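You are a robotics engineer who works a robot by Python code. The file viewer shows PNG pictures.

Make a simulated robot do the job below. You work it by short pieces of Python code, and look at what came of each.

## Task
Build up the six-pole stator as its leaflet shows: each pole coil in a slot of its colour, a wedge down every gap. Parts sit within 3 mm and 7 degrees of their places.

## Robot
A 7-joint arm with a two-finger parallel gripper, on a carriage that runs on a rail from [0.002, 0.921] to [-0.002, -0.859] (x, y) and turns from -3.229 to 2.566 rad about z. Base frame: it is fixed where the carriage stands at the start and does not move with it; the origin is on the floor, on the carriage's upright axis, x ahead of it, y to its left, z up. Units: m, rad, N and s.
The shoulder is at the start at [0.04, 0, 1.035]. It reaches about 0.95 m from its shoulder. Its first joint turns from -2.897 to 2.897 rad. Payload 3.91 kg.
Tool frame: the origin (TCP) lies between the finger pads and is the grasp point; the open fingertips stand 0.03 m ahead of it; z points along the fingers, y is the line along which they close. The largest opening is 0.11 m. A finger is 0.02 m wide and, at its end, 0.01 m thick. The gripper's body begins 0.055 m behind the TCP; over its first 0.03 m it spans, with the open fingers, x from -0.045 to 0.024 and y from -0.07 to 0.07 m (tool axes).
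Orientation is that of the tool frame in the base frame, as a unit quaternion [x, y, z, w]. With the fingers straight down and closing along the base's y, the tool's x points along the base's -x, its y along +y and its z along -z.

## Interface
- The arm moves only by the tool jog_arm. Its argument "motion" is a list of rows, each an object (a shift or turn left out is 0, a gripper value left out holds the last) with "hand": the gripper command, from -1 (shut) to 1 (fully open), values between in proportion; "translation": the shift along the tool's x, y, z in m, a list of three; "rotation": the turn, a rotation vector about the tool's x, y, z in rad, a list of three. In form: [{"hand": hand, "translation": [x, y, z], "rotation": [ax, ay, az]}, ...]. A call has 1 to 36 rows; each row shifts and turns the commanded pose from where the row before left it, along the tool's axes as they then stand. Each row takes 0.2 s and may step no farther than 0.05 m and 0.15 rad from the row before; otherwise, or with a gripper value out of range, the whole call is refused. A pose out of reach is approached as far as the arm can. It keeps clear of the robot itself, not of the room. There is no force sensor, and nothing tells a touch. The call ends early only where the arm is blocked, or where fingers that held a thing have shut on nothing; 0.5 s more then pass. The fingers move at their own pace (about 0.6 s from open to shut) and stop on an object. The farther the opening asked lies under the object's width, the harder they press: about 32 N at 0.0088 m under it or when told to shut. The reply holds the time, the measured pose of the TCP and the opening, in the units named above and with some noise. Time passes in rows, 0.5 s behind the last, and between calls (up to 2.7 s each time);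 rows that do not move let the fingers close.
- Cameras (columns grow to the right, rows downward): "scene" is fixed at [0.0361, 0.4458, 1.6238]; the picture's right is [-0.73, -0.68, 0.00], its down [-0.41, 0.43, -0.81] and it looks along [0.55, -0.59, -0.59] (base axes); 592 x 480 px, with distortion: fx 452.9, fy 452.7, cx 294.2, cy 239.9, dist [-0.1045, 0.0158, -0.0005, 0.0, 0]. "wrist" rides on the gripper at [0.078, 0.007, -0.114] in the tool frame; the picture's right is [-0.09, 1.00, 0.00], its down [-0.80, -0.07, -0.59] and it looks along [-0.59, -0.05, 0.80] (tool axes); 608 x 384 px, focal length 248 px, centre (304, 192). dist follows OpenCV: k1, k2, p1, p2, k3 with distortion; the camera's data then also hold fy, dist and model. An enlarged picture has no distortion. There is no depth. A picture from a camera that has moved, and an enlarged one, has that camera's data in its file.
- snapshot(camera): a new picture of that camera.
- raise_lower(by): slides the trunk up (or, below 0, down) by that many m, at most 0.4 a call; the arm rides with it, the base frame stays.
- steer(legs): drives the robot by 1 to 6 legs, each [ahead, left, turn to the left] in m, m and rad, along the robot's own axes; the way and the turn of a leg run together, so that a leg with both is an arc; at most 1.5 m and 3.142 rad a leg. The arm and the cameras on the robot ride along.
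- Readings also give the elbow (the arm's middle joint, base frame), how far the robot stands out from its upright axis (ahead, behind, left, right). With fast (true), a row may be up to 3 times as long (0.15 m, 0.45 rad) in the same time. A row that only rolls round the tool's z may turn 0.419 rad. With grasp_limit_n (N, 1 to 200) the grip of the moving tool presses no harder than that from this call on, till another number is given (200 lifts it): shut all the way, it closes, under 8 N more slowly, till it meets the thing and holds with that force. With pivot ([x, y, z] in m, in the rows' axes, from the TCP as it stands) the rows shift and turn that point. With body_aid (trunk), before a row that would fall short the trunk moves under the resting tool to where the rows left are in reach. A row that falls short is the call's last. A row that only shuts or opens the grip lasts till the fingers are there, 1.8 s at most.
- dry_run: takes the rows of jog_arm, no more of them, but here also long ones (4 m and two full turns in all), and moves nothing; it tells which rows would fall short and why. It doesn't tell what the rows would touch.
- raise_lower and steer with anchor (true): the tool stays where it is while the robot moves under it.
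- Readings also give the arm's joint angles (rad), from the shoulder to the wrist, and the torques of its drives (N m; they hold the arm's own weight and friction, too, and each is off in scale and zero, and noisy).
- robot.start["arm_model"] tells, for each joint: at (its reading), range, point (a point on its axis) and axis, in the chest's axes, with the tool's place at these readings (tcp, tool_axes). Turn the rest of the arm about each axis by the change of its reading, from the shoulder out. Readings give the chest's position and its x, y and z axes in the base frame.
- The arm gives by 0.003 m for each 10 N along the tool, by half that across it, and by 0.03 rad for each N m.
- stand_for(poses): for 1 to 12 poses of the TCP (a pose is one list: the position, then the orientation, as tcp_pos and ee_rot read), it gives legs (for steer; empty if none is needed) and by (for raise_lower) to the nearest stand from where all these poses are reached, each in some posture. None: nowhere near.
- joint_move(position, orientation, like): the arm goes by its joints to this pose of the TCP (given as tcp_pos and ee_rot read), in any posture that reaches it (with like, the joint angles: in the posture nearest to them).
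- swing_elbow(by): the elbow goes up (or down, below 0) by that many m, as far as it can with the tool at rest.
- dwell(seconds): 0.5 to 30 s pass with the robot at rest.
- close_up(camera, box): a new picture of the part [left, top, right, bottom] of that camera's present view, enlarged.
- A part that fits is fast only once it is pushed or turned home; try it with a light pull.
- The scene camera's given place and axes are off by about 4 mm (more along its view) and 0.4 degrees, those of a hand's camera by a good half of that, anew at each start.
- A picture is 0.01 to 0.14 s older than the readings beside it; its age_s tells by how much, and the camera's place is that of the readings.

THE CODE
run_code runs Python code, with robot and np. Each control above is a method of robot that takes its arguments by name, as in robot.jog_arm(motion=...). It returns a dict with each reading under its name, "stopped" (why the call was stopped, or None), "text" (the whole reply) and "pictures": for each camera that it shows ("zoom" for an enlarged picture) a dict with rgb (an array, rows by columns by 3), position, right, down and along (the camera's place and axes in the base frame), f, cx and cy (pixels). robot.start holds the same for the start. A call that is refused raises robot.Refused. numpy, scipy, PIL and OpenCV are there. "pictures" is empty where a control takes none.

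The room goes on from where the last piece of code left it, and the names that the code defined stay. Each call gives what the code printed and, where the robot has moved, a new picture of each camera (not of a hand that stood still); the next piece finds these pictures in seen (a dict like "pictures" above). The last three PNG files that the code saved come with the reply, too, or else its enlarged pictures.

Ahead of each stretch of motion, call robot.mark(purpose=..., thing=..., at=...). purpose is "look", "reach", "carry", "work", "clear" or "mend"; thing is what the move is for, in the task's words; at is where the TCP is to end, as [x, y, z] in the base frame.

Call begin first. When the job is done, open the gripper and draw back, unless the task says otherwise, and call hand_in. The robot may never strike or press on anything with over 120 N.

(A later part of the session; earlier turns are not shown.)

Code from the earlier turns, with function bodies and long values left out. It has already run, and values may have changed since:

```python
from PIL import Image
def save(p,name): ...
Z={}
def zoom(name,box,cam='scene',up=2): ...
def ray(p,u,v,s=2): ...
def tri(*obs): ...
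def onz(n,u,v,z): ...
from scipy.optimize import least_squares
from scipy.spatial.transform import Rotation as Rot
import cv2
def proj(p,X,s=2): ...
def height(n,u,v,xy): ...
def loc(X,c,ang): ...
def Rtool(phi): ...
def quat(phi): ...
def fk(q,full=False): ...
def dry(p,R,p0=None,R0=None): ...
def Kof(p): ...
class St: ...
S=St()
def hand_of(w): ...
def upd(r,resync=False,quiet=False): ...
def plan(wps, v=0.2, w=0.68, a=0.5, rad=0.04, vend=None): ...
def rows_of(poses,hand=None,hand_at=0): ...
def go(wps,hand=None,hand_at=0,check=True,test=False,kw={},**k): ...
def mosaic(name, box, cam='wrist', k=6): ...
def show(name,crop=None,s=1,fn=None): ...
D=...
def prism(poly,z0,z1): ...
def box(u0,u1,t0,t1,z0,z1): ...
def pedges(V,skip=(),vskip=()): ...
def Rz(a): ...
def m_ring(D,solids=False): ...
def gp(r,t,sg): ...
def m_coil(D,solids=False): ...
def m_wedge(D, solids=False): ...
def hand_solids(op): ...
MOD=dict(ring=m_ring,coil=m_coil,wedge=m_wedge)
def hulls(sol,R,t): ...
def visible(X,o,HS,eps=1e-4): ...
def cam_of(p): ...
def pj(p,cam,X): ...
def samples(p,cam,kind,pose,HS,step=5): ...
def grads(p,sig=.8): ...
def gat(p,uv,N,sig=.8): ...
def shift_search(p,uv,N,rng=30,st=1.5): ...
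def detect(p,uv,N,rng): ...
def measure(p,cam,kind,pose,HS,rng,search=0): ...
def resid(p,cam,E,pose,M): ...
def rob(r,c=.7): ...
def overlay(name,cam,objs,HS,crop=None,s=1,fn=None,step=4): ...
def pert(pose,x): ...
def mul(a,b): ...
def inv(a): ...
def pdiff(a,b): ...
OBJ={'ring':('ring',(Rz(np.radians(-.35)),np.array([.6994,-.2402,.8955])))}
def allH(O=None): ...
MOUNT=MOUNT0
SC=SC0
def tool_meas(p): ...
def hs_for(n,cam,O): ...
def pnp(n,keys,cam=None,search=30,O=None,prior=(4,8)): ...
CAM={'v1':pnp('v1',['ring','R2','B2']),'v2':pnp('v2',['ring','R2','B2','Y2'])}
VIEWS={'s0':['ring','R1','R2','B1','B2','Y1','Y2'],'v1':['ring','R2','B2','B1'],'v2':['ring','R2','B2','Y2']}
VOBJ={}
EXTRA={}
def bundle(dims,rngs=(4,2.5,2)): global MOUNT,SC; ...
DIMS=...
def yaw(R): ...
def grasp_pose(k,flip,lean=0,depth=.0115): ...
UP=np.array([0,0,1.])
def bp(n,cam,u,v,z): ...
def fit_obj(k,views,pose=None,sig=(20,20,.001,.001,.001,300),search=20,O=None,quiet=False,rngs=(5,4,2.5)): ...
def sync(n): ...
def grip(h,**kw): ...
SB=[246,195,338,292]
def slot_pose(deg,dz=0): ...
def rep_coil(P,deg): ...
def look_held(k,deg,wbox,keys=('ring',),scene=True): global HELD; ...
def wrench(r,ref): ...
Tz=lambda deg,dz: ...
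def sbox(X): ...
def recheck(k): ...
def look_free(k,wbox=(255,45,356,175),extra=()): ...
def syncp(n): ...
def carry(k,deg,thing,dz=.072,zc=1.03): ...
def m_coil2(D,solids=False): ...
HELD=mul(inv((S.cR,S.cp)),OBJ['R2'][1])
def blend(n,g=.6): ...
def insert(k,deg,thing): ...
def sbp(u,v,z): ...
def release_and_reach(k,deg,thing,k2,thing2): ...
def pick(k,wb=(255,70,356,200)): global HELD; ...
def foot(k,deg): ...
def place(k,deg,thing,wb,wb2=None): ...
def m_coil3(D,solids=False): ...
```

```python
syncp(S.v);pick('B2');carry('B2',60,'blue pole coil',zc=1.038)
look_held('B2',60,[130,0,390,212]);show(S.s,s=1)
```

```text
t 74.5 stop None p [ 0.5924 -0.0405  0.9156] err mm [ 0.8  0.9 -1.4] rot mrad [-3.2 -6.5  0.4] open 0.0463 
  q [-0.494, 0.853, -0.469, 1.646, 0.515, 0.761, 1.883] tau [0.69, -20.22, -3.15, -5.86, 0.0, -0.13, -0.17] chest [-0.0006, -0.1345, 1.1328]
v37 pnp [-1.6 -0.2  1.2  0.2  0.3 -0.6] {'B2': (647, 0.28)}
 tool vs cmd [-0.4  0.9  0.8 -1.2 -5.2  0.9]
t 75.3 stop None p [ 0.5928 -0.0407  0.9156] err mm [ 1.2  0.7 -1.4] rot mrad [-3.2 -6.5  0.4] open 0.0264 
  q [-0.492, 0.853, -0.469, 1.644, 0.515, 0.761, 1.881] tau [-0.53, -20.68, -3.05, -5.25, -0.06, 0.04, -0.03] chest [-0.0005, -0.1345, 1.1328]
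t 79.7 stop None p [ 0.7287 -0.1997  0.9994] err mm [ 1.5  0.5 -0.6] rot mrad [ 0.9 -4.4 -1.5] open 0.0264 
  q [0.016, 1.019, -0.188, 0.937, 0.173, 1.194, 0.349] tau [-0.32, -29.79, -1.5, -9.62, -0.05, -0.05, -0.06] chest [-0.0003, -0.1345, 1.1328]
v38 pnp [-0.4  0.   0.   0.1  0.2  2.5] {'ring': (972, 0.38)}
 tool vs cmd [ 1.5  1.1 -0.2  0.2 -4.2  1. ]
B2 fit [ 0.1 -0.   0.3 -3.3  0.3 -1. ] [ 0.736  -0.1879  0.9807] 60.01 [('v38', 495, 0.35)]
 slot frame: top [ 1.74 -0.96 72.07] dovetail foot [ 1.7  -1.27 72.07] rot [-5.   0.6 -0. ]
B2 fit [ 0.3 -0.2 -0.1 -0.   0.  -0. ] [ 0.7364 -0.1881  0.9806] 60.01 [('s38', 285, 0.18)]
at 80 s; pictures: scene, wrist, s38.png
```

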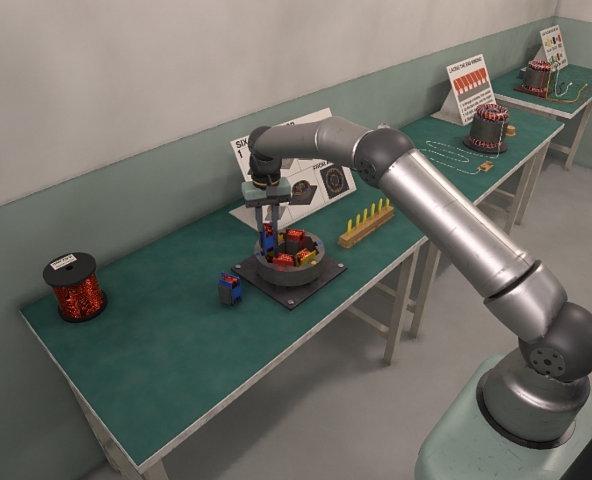

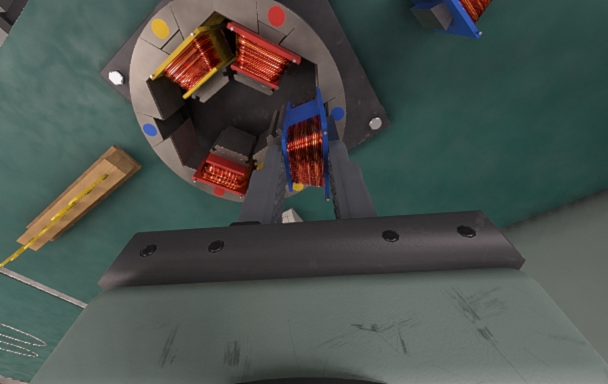

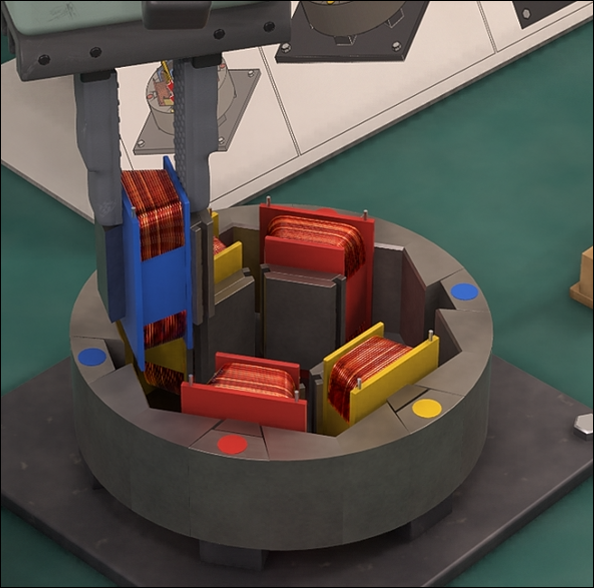

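```python
place('B2',60,'blue pole coil',[110,0,370,212],[55,0,370,225])
```

```text
t 81.1 stop None p [ 0.7267 -0.1997  0.98  ] err mm [-0.3  0.5 -0.7] rot mrad [-3.8 -1.7 -2.5] open 0.0264 
  q [0.016, 1.033, -0.187, 0.963, 0.175, 1.155, 0.347] tau [-0.37, -28.62, -1.26, -10.02, 0.01, -0.07, -0.08] chest [-0.0001, -0.1346, 1.1328]
v39 pnp [-0.3 -0.3  0.6  0.2 -1.1  0.8] {'ring': (1108, 0.35)}
 tool vs cmd [-0.5  0.9  0.6 -4.2 -3.  -0.7]
B2 fit [-0.   0.   0.1 -0.  -0.3  0.4] [ 0.7338 -0.1881  0.9622] 59.99 [('v39', 486, 0.34)]
 slot frame: top [ 0.51  0.87 53.6 ] dovetail foot [ 0.37  0.55 53.6 ] rot [-5.   2.1 -0.3]
B2 fit [ 0.1 -0.1 -0.1 -0.   0.  -0. ] [ 0.7339 -0.1882  0.9622] 59.99 [('s39', 262, 0.19)]
t 82.2 stop None p [ 0.7264 -0.2005  0.9685] err mm [-0.7 -0.3 -1.1] rot mrad [ 8.3 -3.1 -0.2] open 0.0264 
  q [0.024, 1.049, -0.178, 0.967, 0.182, 1.138, 0.339] tau [-1.23, -29.36, -1.16, -10.15, 0.11, 0.13, -0.12] chest [-0.0001, -0.1346, 1.1328]
F on tool [ 0.8 -0.6 -1.2]
t 84.0 stop None p [ 0.7279 -0.2007  0.9267] err mm [ 0.8 -0.5  2.1] rot mrad [ 8.3 -3.1 -0.2] open 0.0264 
  q [0.028, 1.11, -0.171, 0.967, 0.187, 1.077, 0.335] tau [-0.98, -25.32, -0.65, -6.92, 0.1, -0.02, -0.07] chest [-0.0005, -0.1345, 1.133]
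F on tool [ 0.4 -0.6  7.2]
v40 pnp [-0.6  0.4  0.2  0.3 -0.1  0.7] {'ring': (1003, 0.36)}
 tool vs cmd [ 0.3 -0.5  2.8  8.1 -3.3 -0.5]
B2 fit [-0.  -0.   0.1 -0.  -1.7 -0.4] [ 0.7347 -0.1893  0.9087] 59.96 [('v40', 425, 0.43)]
 slot frame: top [-0.15 -0.45  0.03] dovetail foot [ 0.46 -0.48  0.07] rot [-0.3 -9.5 -0.9]
B2 fit [-0.1  0.  -0.1 -0.   0.   0. ] [ 0.7346 -0.1893  0.9086] 59.96 [('s40', 66, 0.34)]
at 84 s; pictures: scene, wrist, s40.png
```

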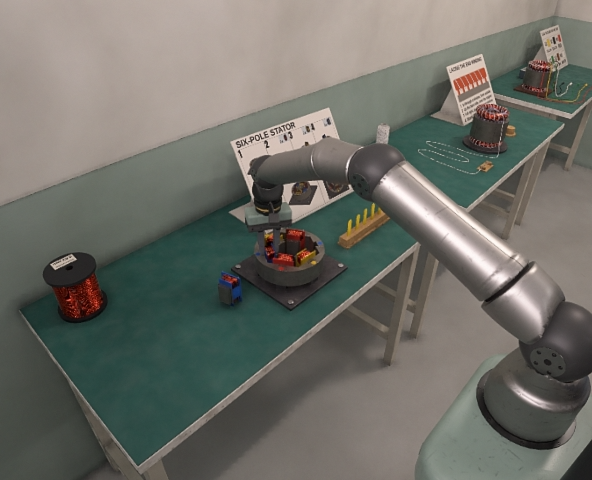

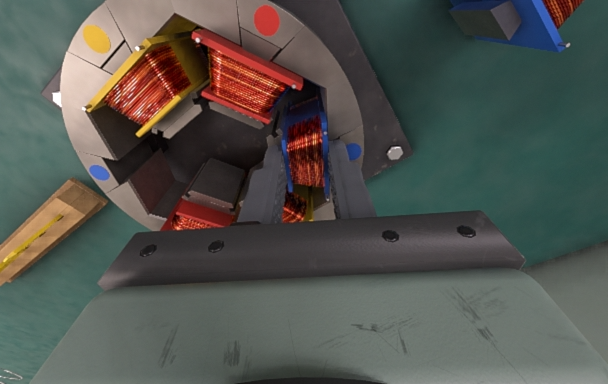

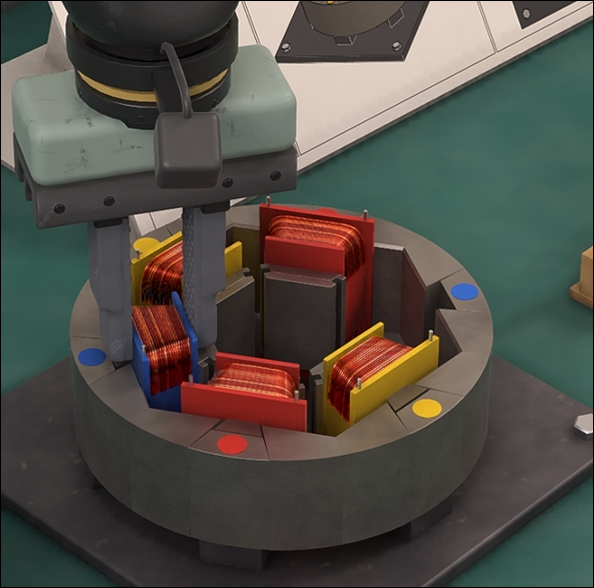

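```python
recheck('B1');gp_,gR=grasp_pose('B1',True)
release_and_reach('B2',60,'blue pole coil','B1','blue pole coil');look_free('B1');show(S.s,s=.1)
```

```text
B1 fit [-0.1  0.   0.  -0.  -0.  -3. ] [ 0.7258 -0.0683  0.8985] -74.67 [('s41', 343, 0.22)]
t 84.6 stop None p [ 0.7276 -0.2014  0.9237] err mm [ 0.5 -1.2 -0.9] rot mrad [ 6.4 -2.6 -0.2] open 0.0405 
  q [0.026, 1.114, -0.173, 0.967, 0.185, 1.072, 0.337] tau [-0.32, -25.03, -0.84, -6.46, -0.01, -0.1, -0.15] chest [-0.0018, -0.1355, 1.1339]
t 87.1 stop None p [ 0.722  -0.0562  0.9483] err mm [-0.2 -0.8  1.3] rot mrad [1.7 2.2 5.2] open 0.0464 
  q [-0.119, 1.063, -0.019, 0.988, 0.021, 1.093, -0.166] tau [0.04, -25.47, 0.25, -7.18, -0.05, -0.11, -0.08] chest [-0.0017, -0.1355, 1.1339]
B1 fit [-0. -0.  0. -0. -0. -1.] [ 0.7257 -0.0683  0.8985] -74.72 [('s42', 305, 0.19)]
v43 pnp [-0.8  1.1 -0.1 -0.1 -0.  -1.7] {'B1': (608, 0.27)}
 tool vs cmd [-0.3  0.3  0.9  1.   2.3  2.8]
at 87 s; pictures: scene, wrist, s42.png
```

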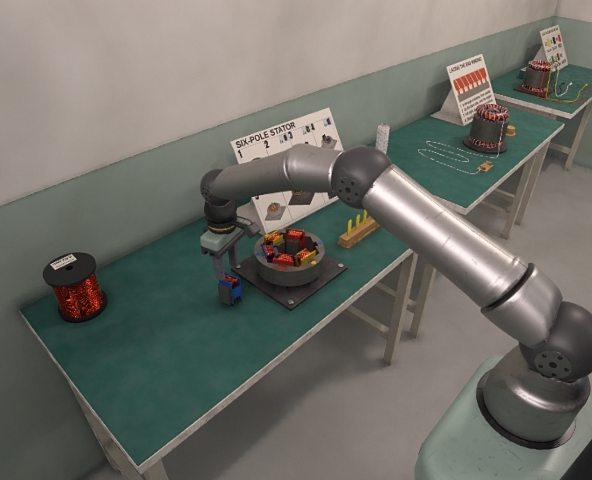

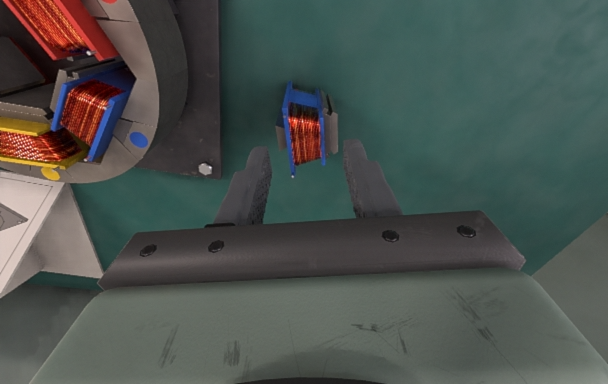

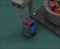

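```python
syncp(S.v);pick('B1');carry('B1',-120,'blue pole coil',zc=1.038)
look_held('B1',-120,[250,0,500,212]);show(S.s,s=1)
```

```text
t 88.3 stop None p [ 0.722  -0.0565  0.9153] err mm [-0.2 -1.1 -1.7] rot mrad [1.7 2.2 5.2] open 0.0464 
  q [-0.119, 1.108, -0.019, 0.99, 0.021, 1.045, -0.166] tau [0.01, -25.88, -0.31, -6.97, -0.07, -0.13, -0.09] chest [-0.0016, -0.1355, 1.1339]
v44 pnp [-0.7  0.6  0.6 -0.1 -0.2 -2.1] {'B1': (637, 0.27)}
 tool vs cmd [-0.8  0.4 -0.2  1.2  1.3  1.7]
t 89.1 stop None p [ 0.722  -0.0568  0.9154] err mm [-0.2 -1.4 -1.6] rot mrad [1.7 2.2 3.2] open 0.0264 
  q [-0.117, 1.108, -0.019, 0.991, 0.021, 1.045, -0.166] tau [-0.47, -25.52, 0.57, -7.24, 0.06, -0.01, -0.09] chest [-0.0016, -0.1355, 1.1339]
t 92.5 stop None p [ 0.6718 -0.2994  0.9965] err mm [ 1.  -1.6 -2.4] rot mrad [ 4.4  0.9 -1.4] open 0.0264 
  q [0.148, 0.901, -0.206, 1.185, 0.19, 1.075, 0.157] tau [-0.54, -27.79, -1.57, -8.89, -0.07, -0.07, -0.09] chest [-0.0014, -0.1355, 1.1344]
v45 pnp [-0.1  0.1  0.4 -0.7  0.9  2. ] {'ring': (918, 0.29)}
 tool vs cmd [ 0.9 -1.2 -2.4  4.3  1.6  2. ]
B1 fit [-0.  -0.1 -0.1 -4.2  2.6 -1.2] [ 0.6655 -0.3109  0.9781] -119.94 [('v45', 500, 0.26)]
 slot frame: top [ 0.6   1.35 69.45] dovetail foot [ 0.72  1.11 69.46] rot [-3.7 -2.   0.9]
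B1 fit [ 0.1 -0.3  0.4 -0.   0.   0. ] [ 0.6657 -0.3112  0.9784] -119.94 [('s45', 297, 0.21)]
at 92 s; pictures: scene, wrist, s45.png
```

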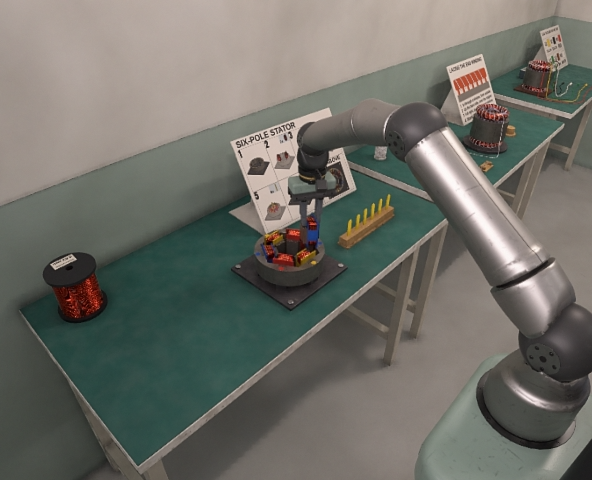

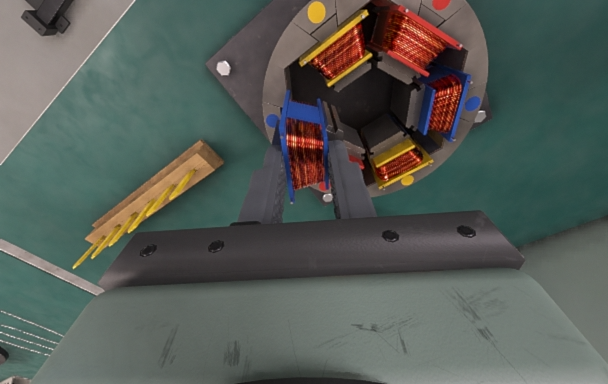

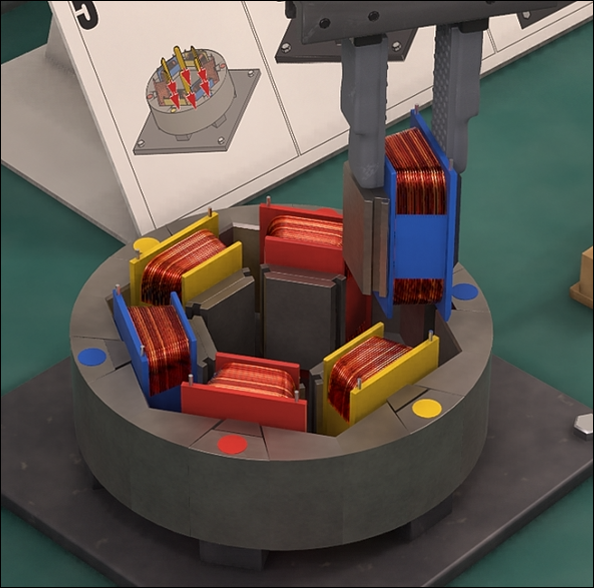

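```python
mosaic('vr',[62,135,230,275]);CAM['vr']=CAM['v45'];mosaic('sr',[322,182,418,258],cam='scene')
VIEWS['v45']=['ring'];VOBJ['v45']={k:OBJ[k] for k in('B1','B2','Y1','Y2','R2')};EXTRA['v45']={'R1':OBJ['R1']}
place('B1',-120,'blue pole coil',[250,0,520,212],[240,0,570,225]);show('vr',s=1)
```

```text
t 93.6 stop None p [ 0.6714 -0.2972  0.9799] err mm [ 0.7  0.6 -0.1] rot mrad [ 2.1  3.  -2.6] open 0.0264 
  q [0.148, 0.92, -0.202, 1.197, 0.192, 1.045, 0.157] tau [-0.1, -27.76, -1.66, -8.95, -0.03, -0.06, -0.11] chest [-0.0009, -0.1361, 1.134]
v46 pnp [-0.3 -0.2  1.  -1.7 -0.   2.7] {'ring': (956, 0.3)}
 tool vs cmd [ 0.6  0.7  1.6 -0.2  3.7  1.4]
B1 fit [-0.   0.   0.1 -0.3  0.  -0. ] [ 0.6652 -0.3091  0.9633] -119.91 [('v46', 495, 0.24)]
 slot frame: top [-0.84  0.13 54.68] dovetail foot [-0.69 -0.05 54.69] rot [-3.  -2.3  1.4]
B1 fit [ 0.  -0.2  0.2  0.   0.   0. ] [ 0.6652 -0.3093  0.9635] -119.91 [('s46', 266, 0.2)]
t 95.0 stop None p [ 0.6699 -0.2989  0.9678] err mm [-0.8 -1.1 -1.2] rot mrad [-0.2 -4.7 -0.7] open 0.0264 
  q [0.152, 0.93, -0.197, 1.213, 0.197, 1.009, 0.15] tau [0.15, -26.84, -1.82, -9.28, -0.15, 0.01, -0.07] chest [-0.0011, -0.1361, 1.134]
F on tool [ 0.3  0.4 -0.2]
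t 96.8 stop None p [ 0.6707 -0.2996  0.9244] err mm [-0.  -1.8  0.4] rot mrad [ 0.8 -0.9  1.2] open 0.0264 
  q [0.157, 0.997, -0.188, 1.21, 0.202, 0.953, 0.147] tau [0.41, -23.32, -1.17, -7.59, -0.03, -0.19, -0.17] chest [-0.0014, -0.136, 1.1341]
F on tool [-0.6  0.2  6.1]
v47 pnp [ 0.9  0.6  0.8 -1.3 -0.  -0.4] {'ring': (783, 0.3)}
 tool vs cmd [ 0.3 -0.6  2.7 -0.6 -0.4  0.9]
B1 fit [-0.1  0.1  0.4 -2.2  0.   0.1] [ 0.6649 -0.3102  0.9087] -119.93 [('v47', 392, 0.29)]
 slot frame: top [0.29 0.44 0.09] dovetail foot [0.44 0.56 0.1 ] rot [ 1.8 -2.2  1. ]
B1 fit [-0.1 -0.  -0.  -0.   0.  -0. ] [ 0.6648 -0.3102  0.9087] -119.93 [('s47', 80, 0.14)]
at 97 s; pictures: scene, wrist, s47.png, vr.png
```

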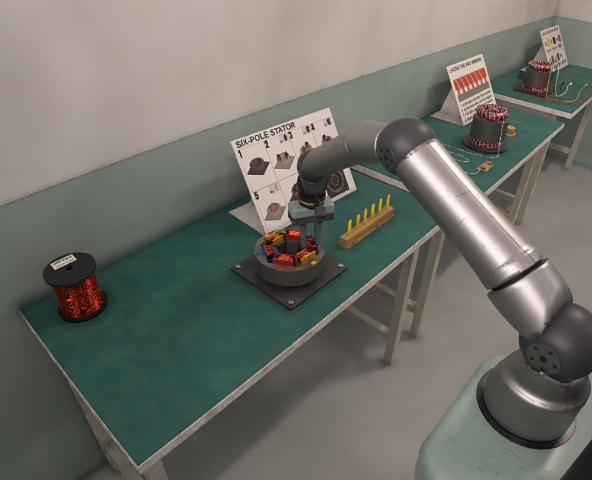

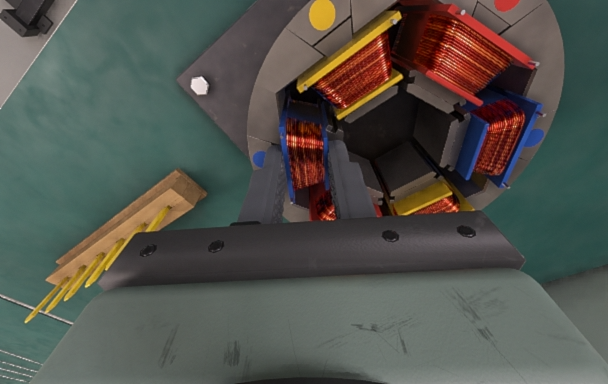

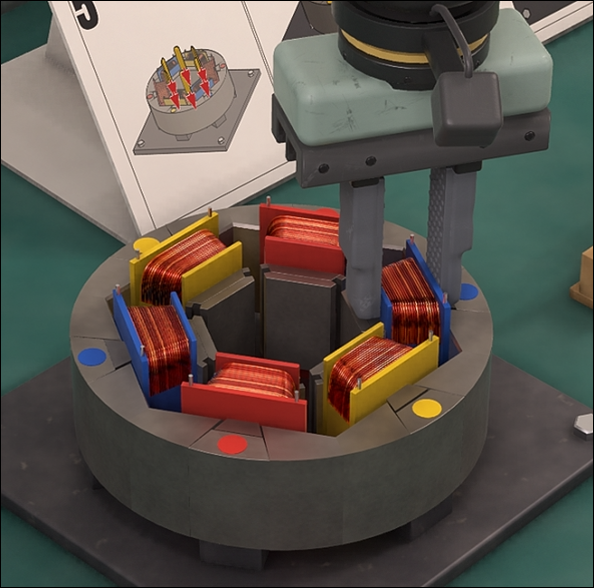

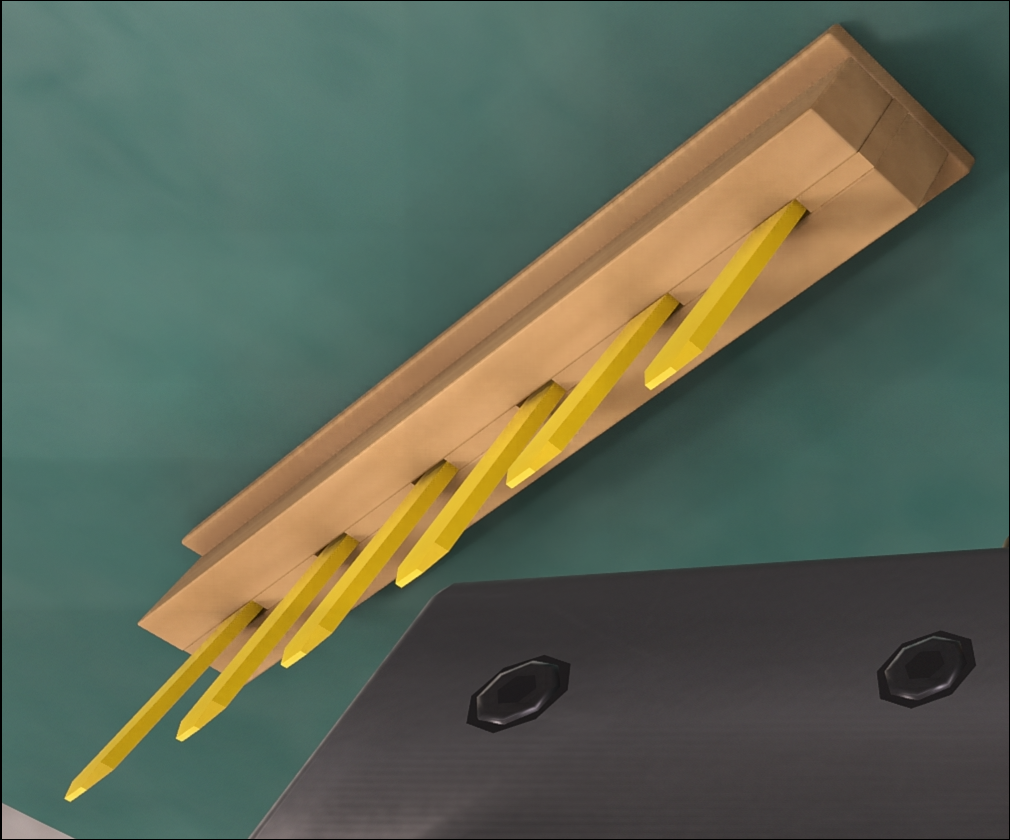

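```python
def tri2(*obs):
    A=np.zeros((3,3));b=np.zeros(3);rs=[]
    for n,cam,u,v in obs:
        p=Z[n];d=cam[0]@[(u-p['cx'])/p['f'],(v-p['cy'])/p['f'],1];d/=np.linalg.norm(d);M=np.eye(3)-np.outer(d,d);A+=M;b+=M@cam[1];rs.append((cam[1],M))
    x=np.linalg.solve(A,b);return x,[round(float(np.linalg.norm(M@(x-o)))*1000,2) for o,M in rs]
W={}
for i,(a,b) in enumerate(zip([(660,378),(520,476),(408,577),(292,658),(187,733),(75,793)],[(331,482),(457,401),(563,316),(680,240),(792,168),(914,102)])):
    W[i]=tri2(('vr',CAM['vr'],*a),('rack',SC,b[0]/2,b[1]/2));print(W[i])
rc=[tri2(('vr',CAM['vr'],*a),('rack',SC,b[0]/2,b[1]/2)) for a,b in[((812,109),(278,795)),((917,210),(167,739)),((138,623),(991,302))]];print(rc)
ey=rc[0][0]-rc[2][0];ra=np.arctan2(ey[1],ey[0])-np.pi/2;print(np.degrees(ra))
MOD['rack']=lambda D,solids=False:[box(-14,14,-122,122,-29,0.6)/1000] if solids else np.array(pedges(box(-14,14,-122,122,-25,0)))/1000
OBJ['rack']=('rack',(Rz(ra),(rc[1][0]+rc[2][0])/2))
D.update(wt=1.6,ww=6.,wtip=7.,wtw=2.7,wtt=.7)
for i in W: OBJ['W%d'%i]=('wedge',(Rz(ra),W[i][0]))
def fit_multi(items,dims,rngs=(4,3,2),sig=(2,2,2,40,20,60)):
    # items: key -> list of (view,cam)
    ks=list(items);P0={k:OBJ[k][1] for k in ks}
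    for rng in rngs:
        Ms=[(k,n,cam,measure(Z[n],cam,*OBJ[k],hs_for(n,cam,OBJ),rng)) for k in ks for n,cam in items[k]];Ms=[m for m in Ms if m[3]]
        def un(x):
            d=dict(D)
            for j,a in enumerate(dims): d[a]+=x[6*len(ks)+j]
            return {k:pert(OBJ[k][1],x[6*j:6*j+6]) for j,k in enumerate(ks)},d
        def f(x):
            P,d=un(x);E={kd:MOD[kd](d) for kd in{OBJ[k][0] for k in ks}}
            return np.concatenate([rob(resid(Z[n],cam,E[OBJ[k][0]],P[k],m),rng/3.5)*m['w']*.5 for k,n,cam,m in Ms]+[pdiff(P[k],P0[k])/sig for k in ks]+[x[6*len(ks):]])
        P,d=un(least_squares(f,np.zeros(6*len(ks)+len(dims))).x);D.update(d)
        for k in ks: OBJ[k]=(OBJ[k][0],P[k])
    print({a:round(float(D[a]),2) for a in dims},[(k,n,len(m['w']),np.median(np.abs(resid(Z[n],cam,MOD[OBJ[k][0]](D),OBJ[k][1],m))).round(2).item()) for k,n,cam,m in Ms])
fit_multi({'W%d'%i:[('vr',CAM['vr']),('sr',SC)] for i in W},['wt','ww','wtip','wtw','wtt'],(5,4,3,2))
for i in W: P=OBJ['W%d'%i][1];print(P[1],(Rot.from_matrix(P[0]).as_rotvec()*1000).round(1))
overlay('vr',CAM['vr'],[OBJ['W%d'%i] for i in W],hs_for('vr',CAM['vr'],OBJ),crop=(380,170,840,600),s=2);
```

```text
(array([ 0.6574, -0.4589,  0.9058]), [0.43, 0.43])
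(array([ 0.6574, -0.4991,  0.9054]), [0.58, 0.58])
(array([ 0.6607, -0.5389,  0.9056]), [0.48, 0.48])
(array([ 0.6607, -0.5792,  0.9054]), [0.54, 0.54])
(array([ 0.661 , -0.6195,  0.9051]), [0.38, 0.38])
(array([ 0.6578, -0.6595,  0.9051]), [0.51, 0.51])
[(array([ 0.6458, -0.4347,  0.8502]), [0.12, 0.12]), (array([ 0.6736, -0.4354,  0.8494]), [0.03, 0.03]), (array([ 0.6455, -0.6834,  0.8508]), [0.06, 0.06])]
-0.06131193488616387
{'wt': 1.52, 'ww': 6.05, 'wtip': 5.2, 'wtw': 3.33, 'wtt': 0.65} [('W0', 'vr', 112, 0.09), ('W0', 'sr', 57, 0.1), ('W1', 'vr', 111, 0.09), ('W1', 'sr', 56, 0.1), ('W2', 'vr', 60, 0.08), ('W2', 'sr', 56, 0.07), ('W3', 'vr', 18, 0.15), ('W3', 'sr', 57, 0.08), ('W4', 'sr', 55, 0.1), ('W5', 'sr', 56, 0.11)]
[ 0.6579 -0.4594  0.9049] [  3.4 -20.   -0.2]
[ 0.6579 -0.4994  0.9049] [  2.9 -20.3  -1.1]
[ 0.661  -0.539   0.9052] [-9.9 17.1 -1. ]
[ 0.6607 -0.5786  0.9055] [-11.9  12.5   0. ]
[ 0.6611 -0.6194  0.905 ] [-18.9   8.2  -1. ]
[ 0.658  -0.6593  0.9051] [16.4 -7.6 -0.2]
at 97 s; pictures: vr.png
```

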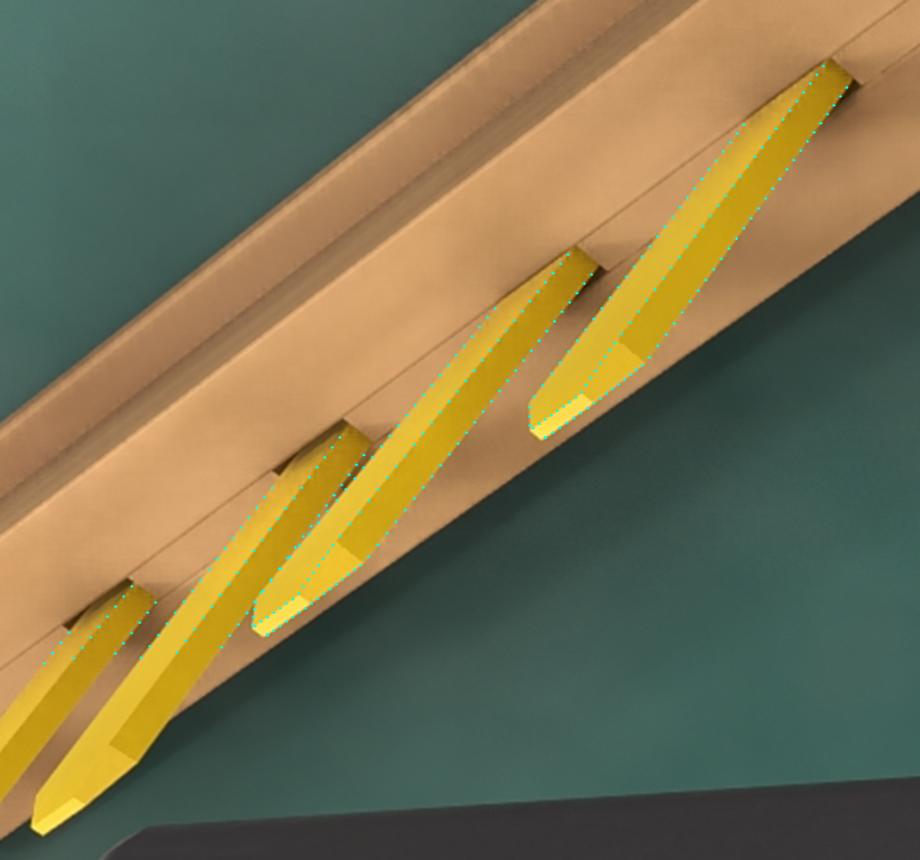

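```python
SLOT=dict(R1=-60,R2=120,Y1=0,Y2=180,B2=60,B1=-120)
WD=.0135
def wedge_grasp(k):
    P=OBJ[k][1];c=P[1]+P[0]@[0,0,-.009];return np.array([.6595,c[1],.9051-WD+.03]),Rtool(-.001)
gp_,gR=wedge_grasp('W0')
robot.mark(purpose='clear',thing='blue pole coil',at=(S.cp+UP*.04).tolist())
grip(hand_of(.040));OBJ['B1']=('coil',slot_pose(-120))
robot.mark(purpose='reach',thing='wedge',at=gp_.tolist())
go([(S.cp+UP*.057,S.cR),(gp_+UP*.06,gR),(gp_+UP*.028,gR)],hand=hand_of(.022),hand_at=4,rad=.028)
S.n+=1;S.v,S.s='v%d'%S.n,'s%d'%S.n;mosaic(S.v,[255,50,356,215]);mosaic(S.s,[322,182,418,258],cam='scene')
CAM[S.v]=pnp(S.v,['W0','rack'],prior=(2,2.5));print(pdiff(mul(CAM[S.v],inv(MOUNT)),(S.cR,S.cp)))
overlay(S.v,CAM[S.v],[OBJ['W0'],OBJ['W1'],OBJ['rack']],hs_for(S.v,CAM[S.v],OBJ),s=1);
```

```text
t 97.4 stop None p [ 0.6706 -0.2986  0.9229] err mm [-0.1 -0.8 -1.1] rot mrad [-3.   0.1 -0.7] open 0.0403 
  q [0.157, 1.0, -0.19, 1.208, 0.202, 0.951, 0.15] tau [-0.57, -23.55, -1.29, -6.25, -0.06, -0.43, -0.11] chest [-0.0015, -0.1342, 1.1341]
t 100.2 stop None p [ 0.6581 -0.4609  0.9469] err mm [-1.4 -1.5 -2.7] rot mrad [ 1.4 -1.4 -1.8] open 0.0224 
  q [0.326, 1.134, -0.394, 0.902, 0.393, 1.164, 0.918] tau [-0.82, -26.46, -2.35, -7.04, -0.09, -0.12, -0.18] chest [-0.0012, -0.1343, 1.1341]
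v48 pnp [-0.  -3.1 -0.9 -0.2 -0.5  1. ] {'W0': (110, 0.91), 'rack': (110, 0.57)}
[-1.0696 -4.1387 -3.5068  1.8468 -1.6725 -1.0117]
at 100 s; pictures: scene, wrist, v48.png
```

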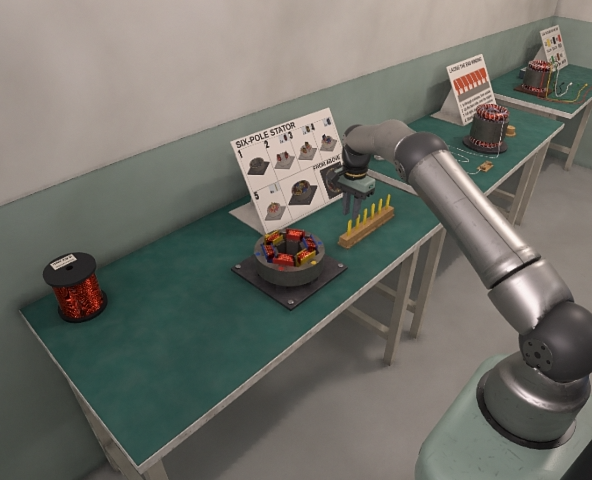

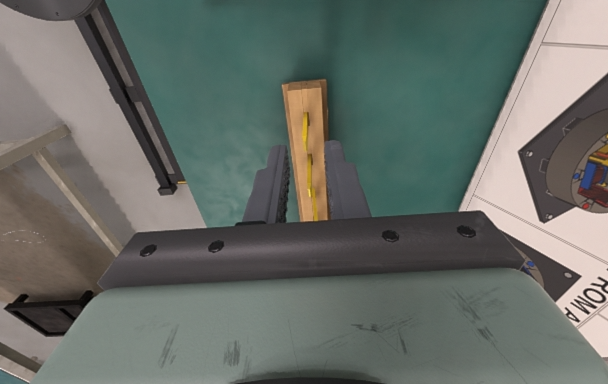

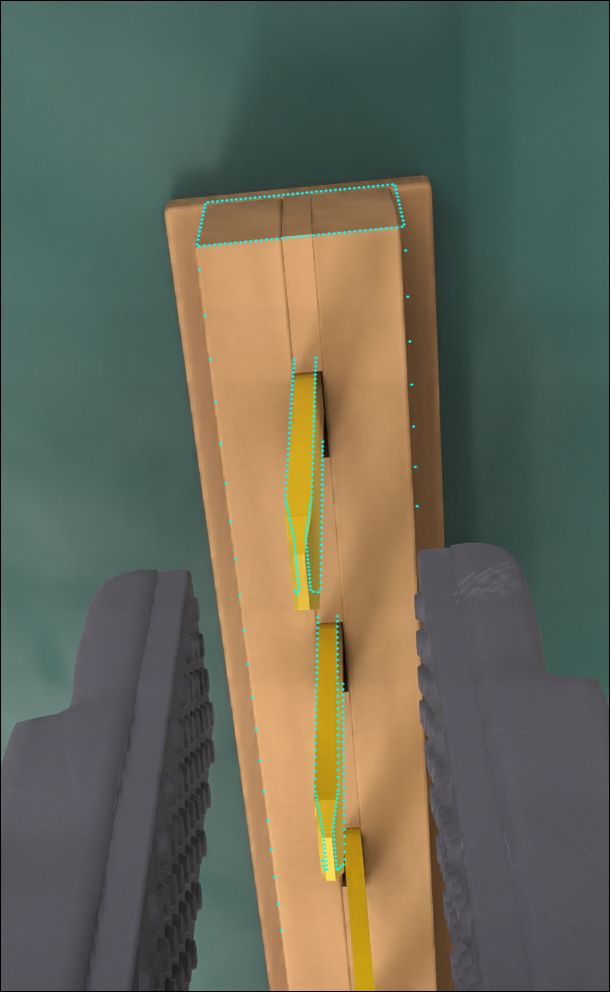

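```python
MOD['rack']=lambda D,solids=False:[box(-14,14,-124.3,124.3,-29,0.2)/1000] if solids else np.array(pedges(box(-13.8,13.8,-124.3,124.3,-25,0)))/1000
def m_wedge2(D,solids=False):
    E=m_wedge(D,solids)
    if solids: return E
    X=[([-D['wtt'],s*D['wtw'],z],[D['wtt'],s*D['wtw'],z]) for s in(1,-1) for z in(0,-D['wl'])]*4+[([-D['wt']*.8,s*D['ww'],z],[D['wt']*.8,s*D['ww'],z]) for s in(1,-1) for z in(-D['wtip'],-D['wl']+D['wtip'])]*2
    return np.concatenate([E,np.array(X)/1000])
MOD['wedge']=m_wedge2
CAM[S.v]=pnp(S.v,['W0','W1'],prior=(2,2.5));print(pdiff(mul(CAM[S.v],inv(MOUNT)),(S.cR,S.cp)))
fit_obj('W0',[(S.s,SC)],sig=(2,2,.1,.1,.1,.1))
OBJ['rack']=('rack',fit_obj('rack',[(S.v,CAM[S.v]),('sr',SC),('vr',CAM['vr'])],sig=(2,2,2,.1,.1,5),search=6))
a=overlay(S.v,CAM[S.v],[OBJ['W0'],OBJ['W1'],OBJ['rack']],hs_for(S.v,CAM[S.v],OBJ),crop=(150,150,460,900),s=1);
def tips_on(s,T,crop=None,sc=3,objs=()):
    p=Z[s];op=p['opening'];X=np.array([[sx*.01,sy*(op/2+.001),.03] for sx in(1,-1) for sy in(1,-1)])@T[0].T+T[1];U=pj(p,SC,X);c=U.mean(0)
    crop=crop or [int(c[0]-80),int(c[1]-60),int(c[0]+80),int(c[1]+170)]
    im=overlay(s,SC,objs,hs_for(s,SC,OBJ),crop=crop,s=sc,fn='')
    for u in U: cv2.circle(im,tuple(((u-crop[:2])*sc).round().astype(int).tolist()),2,(255,0,255),-1)
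    return im
b=tips_on(S.s,mul(CAM[S.v],inv(MOUNT)),objs=[OBJ['W0']]);Image.fromarray(b).save('o.png')
```

```text
v48 pnp [ 0.6  0.2  1.5 -0.2  1.3  0.4] {'W0': (153, 0.21), 'W1': (144, 0.15)}
[-0.6344 -0.7523 -1.124   1.8303  0.0997 -1.5941]
W0 fit [ 0. -0.  0. -0.  0. -0.] [ 0.6579 -0.4594  0.9049] -0.01 [('s48', 61, 0.12)]
rack fit [-0.2  0.6  0.1 -0.   0.   0.8] [ 0.6594 -0.5588  0.8502] -0.01 [('v48', 95, 0.33), ('sr', 35, 0.21), ('vr', 81, 0.88)]
at 100 s; pictures: v48.png, o.png
```

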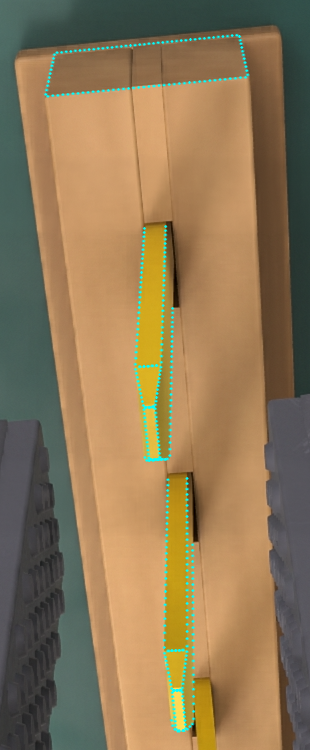

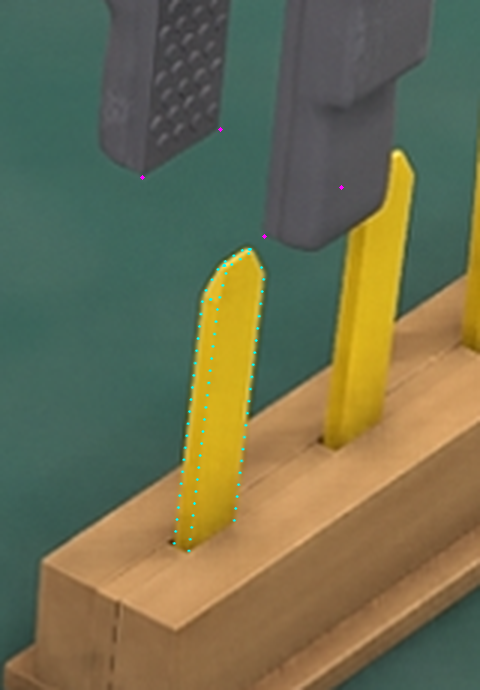

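```python
def look_rack(k,wb=(255,85,356,215)):
    S.n+=1;S.v='v%d'%S.n;mosaic(S.v,list(wb));CAM[S.v]=pnp(S.v,[k],prior=(2,2.5));e=pdiff(mul(CAM[S.v],inv(MOUNT)),(S.cR,S.cp));print(' tool vs cmd',e.round(1));return e
def pick_wedge(k):
    global HELD
    blendp(S.v,.8);go([(gp_,gR)],v=.07,a=.18);e=look_rack(k);assert abs(e[0])<1.3 and np.abs(e[1:3]).max()<2.2,e
    T=mul(CAM[S.v],inv(MOUNT));r=grip(-1);assert .0003<r['opening']<.0045,r['opening']
    Hm=mul(inv(T),OBJ[k][1]);z=Hm[0][:,2].copy();z[1]=0;z/=np.linalg.norm(z);x=np.array([0,1.,0]);HELD=(np.stack([x,np.cross(z,x),z],1),Hm[1]*[1,0,1]);print(HELD[1])
def blendp(n,g): S.cp=S.cp+g*(mul(CAM[n],inv(MOUNT))[1]-S.cp)
pick_wedge('W0');mosaic('t',[255,100,356,215]);show('t')
```

```text
t 101.4 stop None p [ 0.6599 -0.4599  0.9211] err mm [ 0.4 -0.5 -0.5] rot mrad [ 2.8 -2.8 -0.4] open 0.0224 
  q [0.328, 1.173, -0.386, 0.901, 0.398, 1.126, 0.916] tau [-0.28, -26.71, -2.45, -7.27, -0.03, -0.04, -0.14] chest [-0.0011, -0.1343, 1.1341]
v49 pnp [-0.3 -0.   0.2  0.1  1.   0.2] {'W0': (152, 0.16)}
 tool vs cmd [ 0.2  0.4 -0.8  2.3 -1.3  0.6]
t 101.9 stop None p [ 0.6598 -0.4599  0.9212] err mm [ 0.3 -0.5 -0.4] rot mrad [ 2.8 -2.8 -0.4] open 0.0018 
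  q [0.328, 1.173, -0.386, 0.901, 0.398, 1.126, 0.916] tau [-0.1, -25.75, -2.41, -7.21, -0.05, 0.0, -0.15] chest [-0.0012, -0.1343, 1.1341]
[-0.0005 -0.      0.016 ]
at 102 s; pictures: scene, wrist, t.png
```

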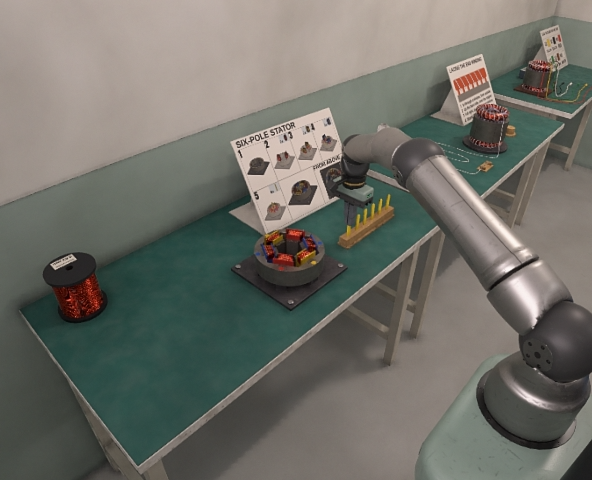

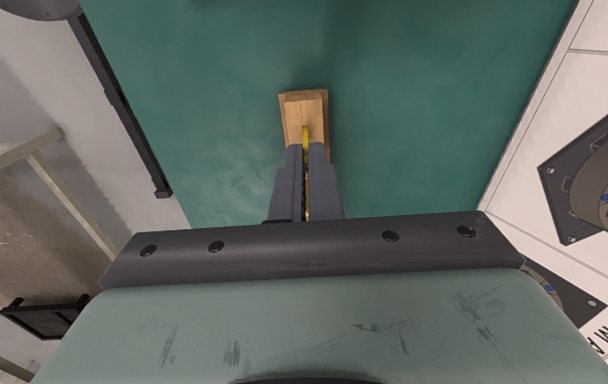

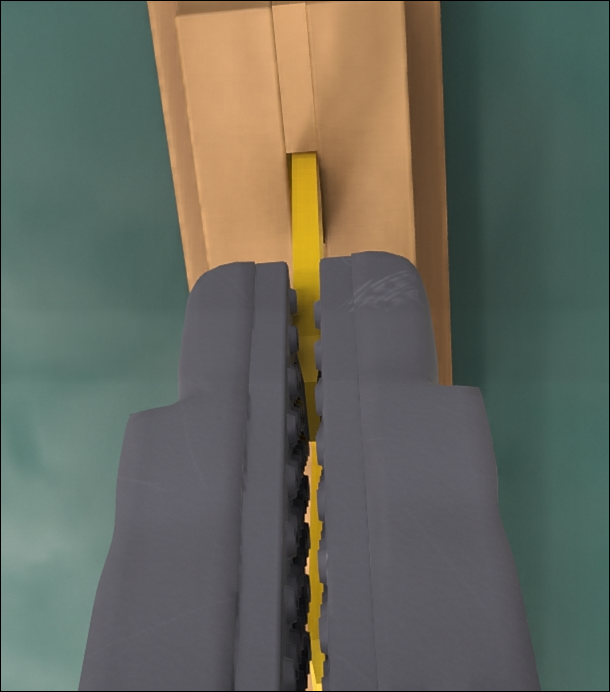

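```python
GAP={}
def gap_pose(deg,dz=0):
    R,c=OBJ['ring'][1];phi=(deg+89)%180-89
    xy=GAP.get(deg,(c+R@Rz(np.radians(deg))@[.04104,0,0])[:2]);return R@Rz(np.radians(phi)),np.r_[xy,c[2]+.014+dz]
Tw=lambda deg,dz:mul(gap_pose(deg,dz),inv(HELD))[::-1]
def carry_wedge(deg,dz=.078,zc=1.035):
    p,R=Tw(deg,dz);robot.mark(purpose='carry',thing='wedge',at=Tw(deg,.016)[0].tolist())
    return go([(np.r_[S.cp[:2],zc],S.cR),(np.r_[p[:2],zc],R),(p,R)],v=.17,a=.3,rad=.035)
carry_wedge(330)
S.n+=1;S.v,S.s='v%d'%S.n,'s%d'%S.n;mosaic(S.v,[150,0,420,212]);mosaic(S.s,SB,cam='scene')
OBJ['W0']=('wedge',mul(tool_meas(Z[S.v]),HELD));CAM[S.v]=pnp(S.v,['ring'],prior=(3,5));T=mul(CAM[S.v],inv(MOUNT));print(pdiff(T,(S.cR,S.cp)))
OBJ['W0']=('wedge',mul(T,HELD))
overlay(S.v,CAM[S.v],OBJ.values(),hs_for(S.v,CAM[S.v],OBJ),crop=(780,540,1080,960),s=2.2,step=6);show(S.v,crop=(780,540,1080,960),s=2.2,fn='raw')
Image.fromarray(tips_on(S.s,T,objs=[OBJ['W0']])).save('o.png')
```

```text
t 105.0 stop None p [ 0.7341 -0.269   1.0027] err mm [-1.2  0.4  0.2] rot mrad [ 5.7 -4.8 -0.1] open 0.0018 
  q [0.021, 1.112, -0.469, 0.808, 0.44, 1.292, 1.728] tau [0.11, -25.89, -2.67, -7.01, 0.0, -0.07, -0.15] chest [-0.0014, -0.1343, 1.1341]
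v50 pnp [-0.2  0.1 -0.6  0.3 -0.3  0.9] {'ring': (971, 0.29)}
[-1.0205  0.9637  0.2696  4.1868 -5.6214  1.6283]
at 105 s; pictures: scene, wrist, v50.png, raw.png, o.png
```

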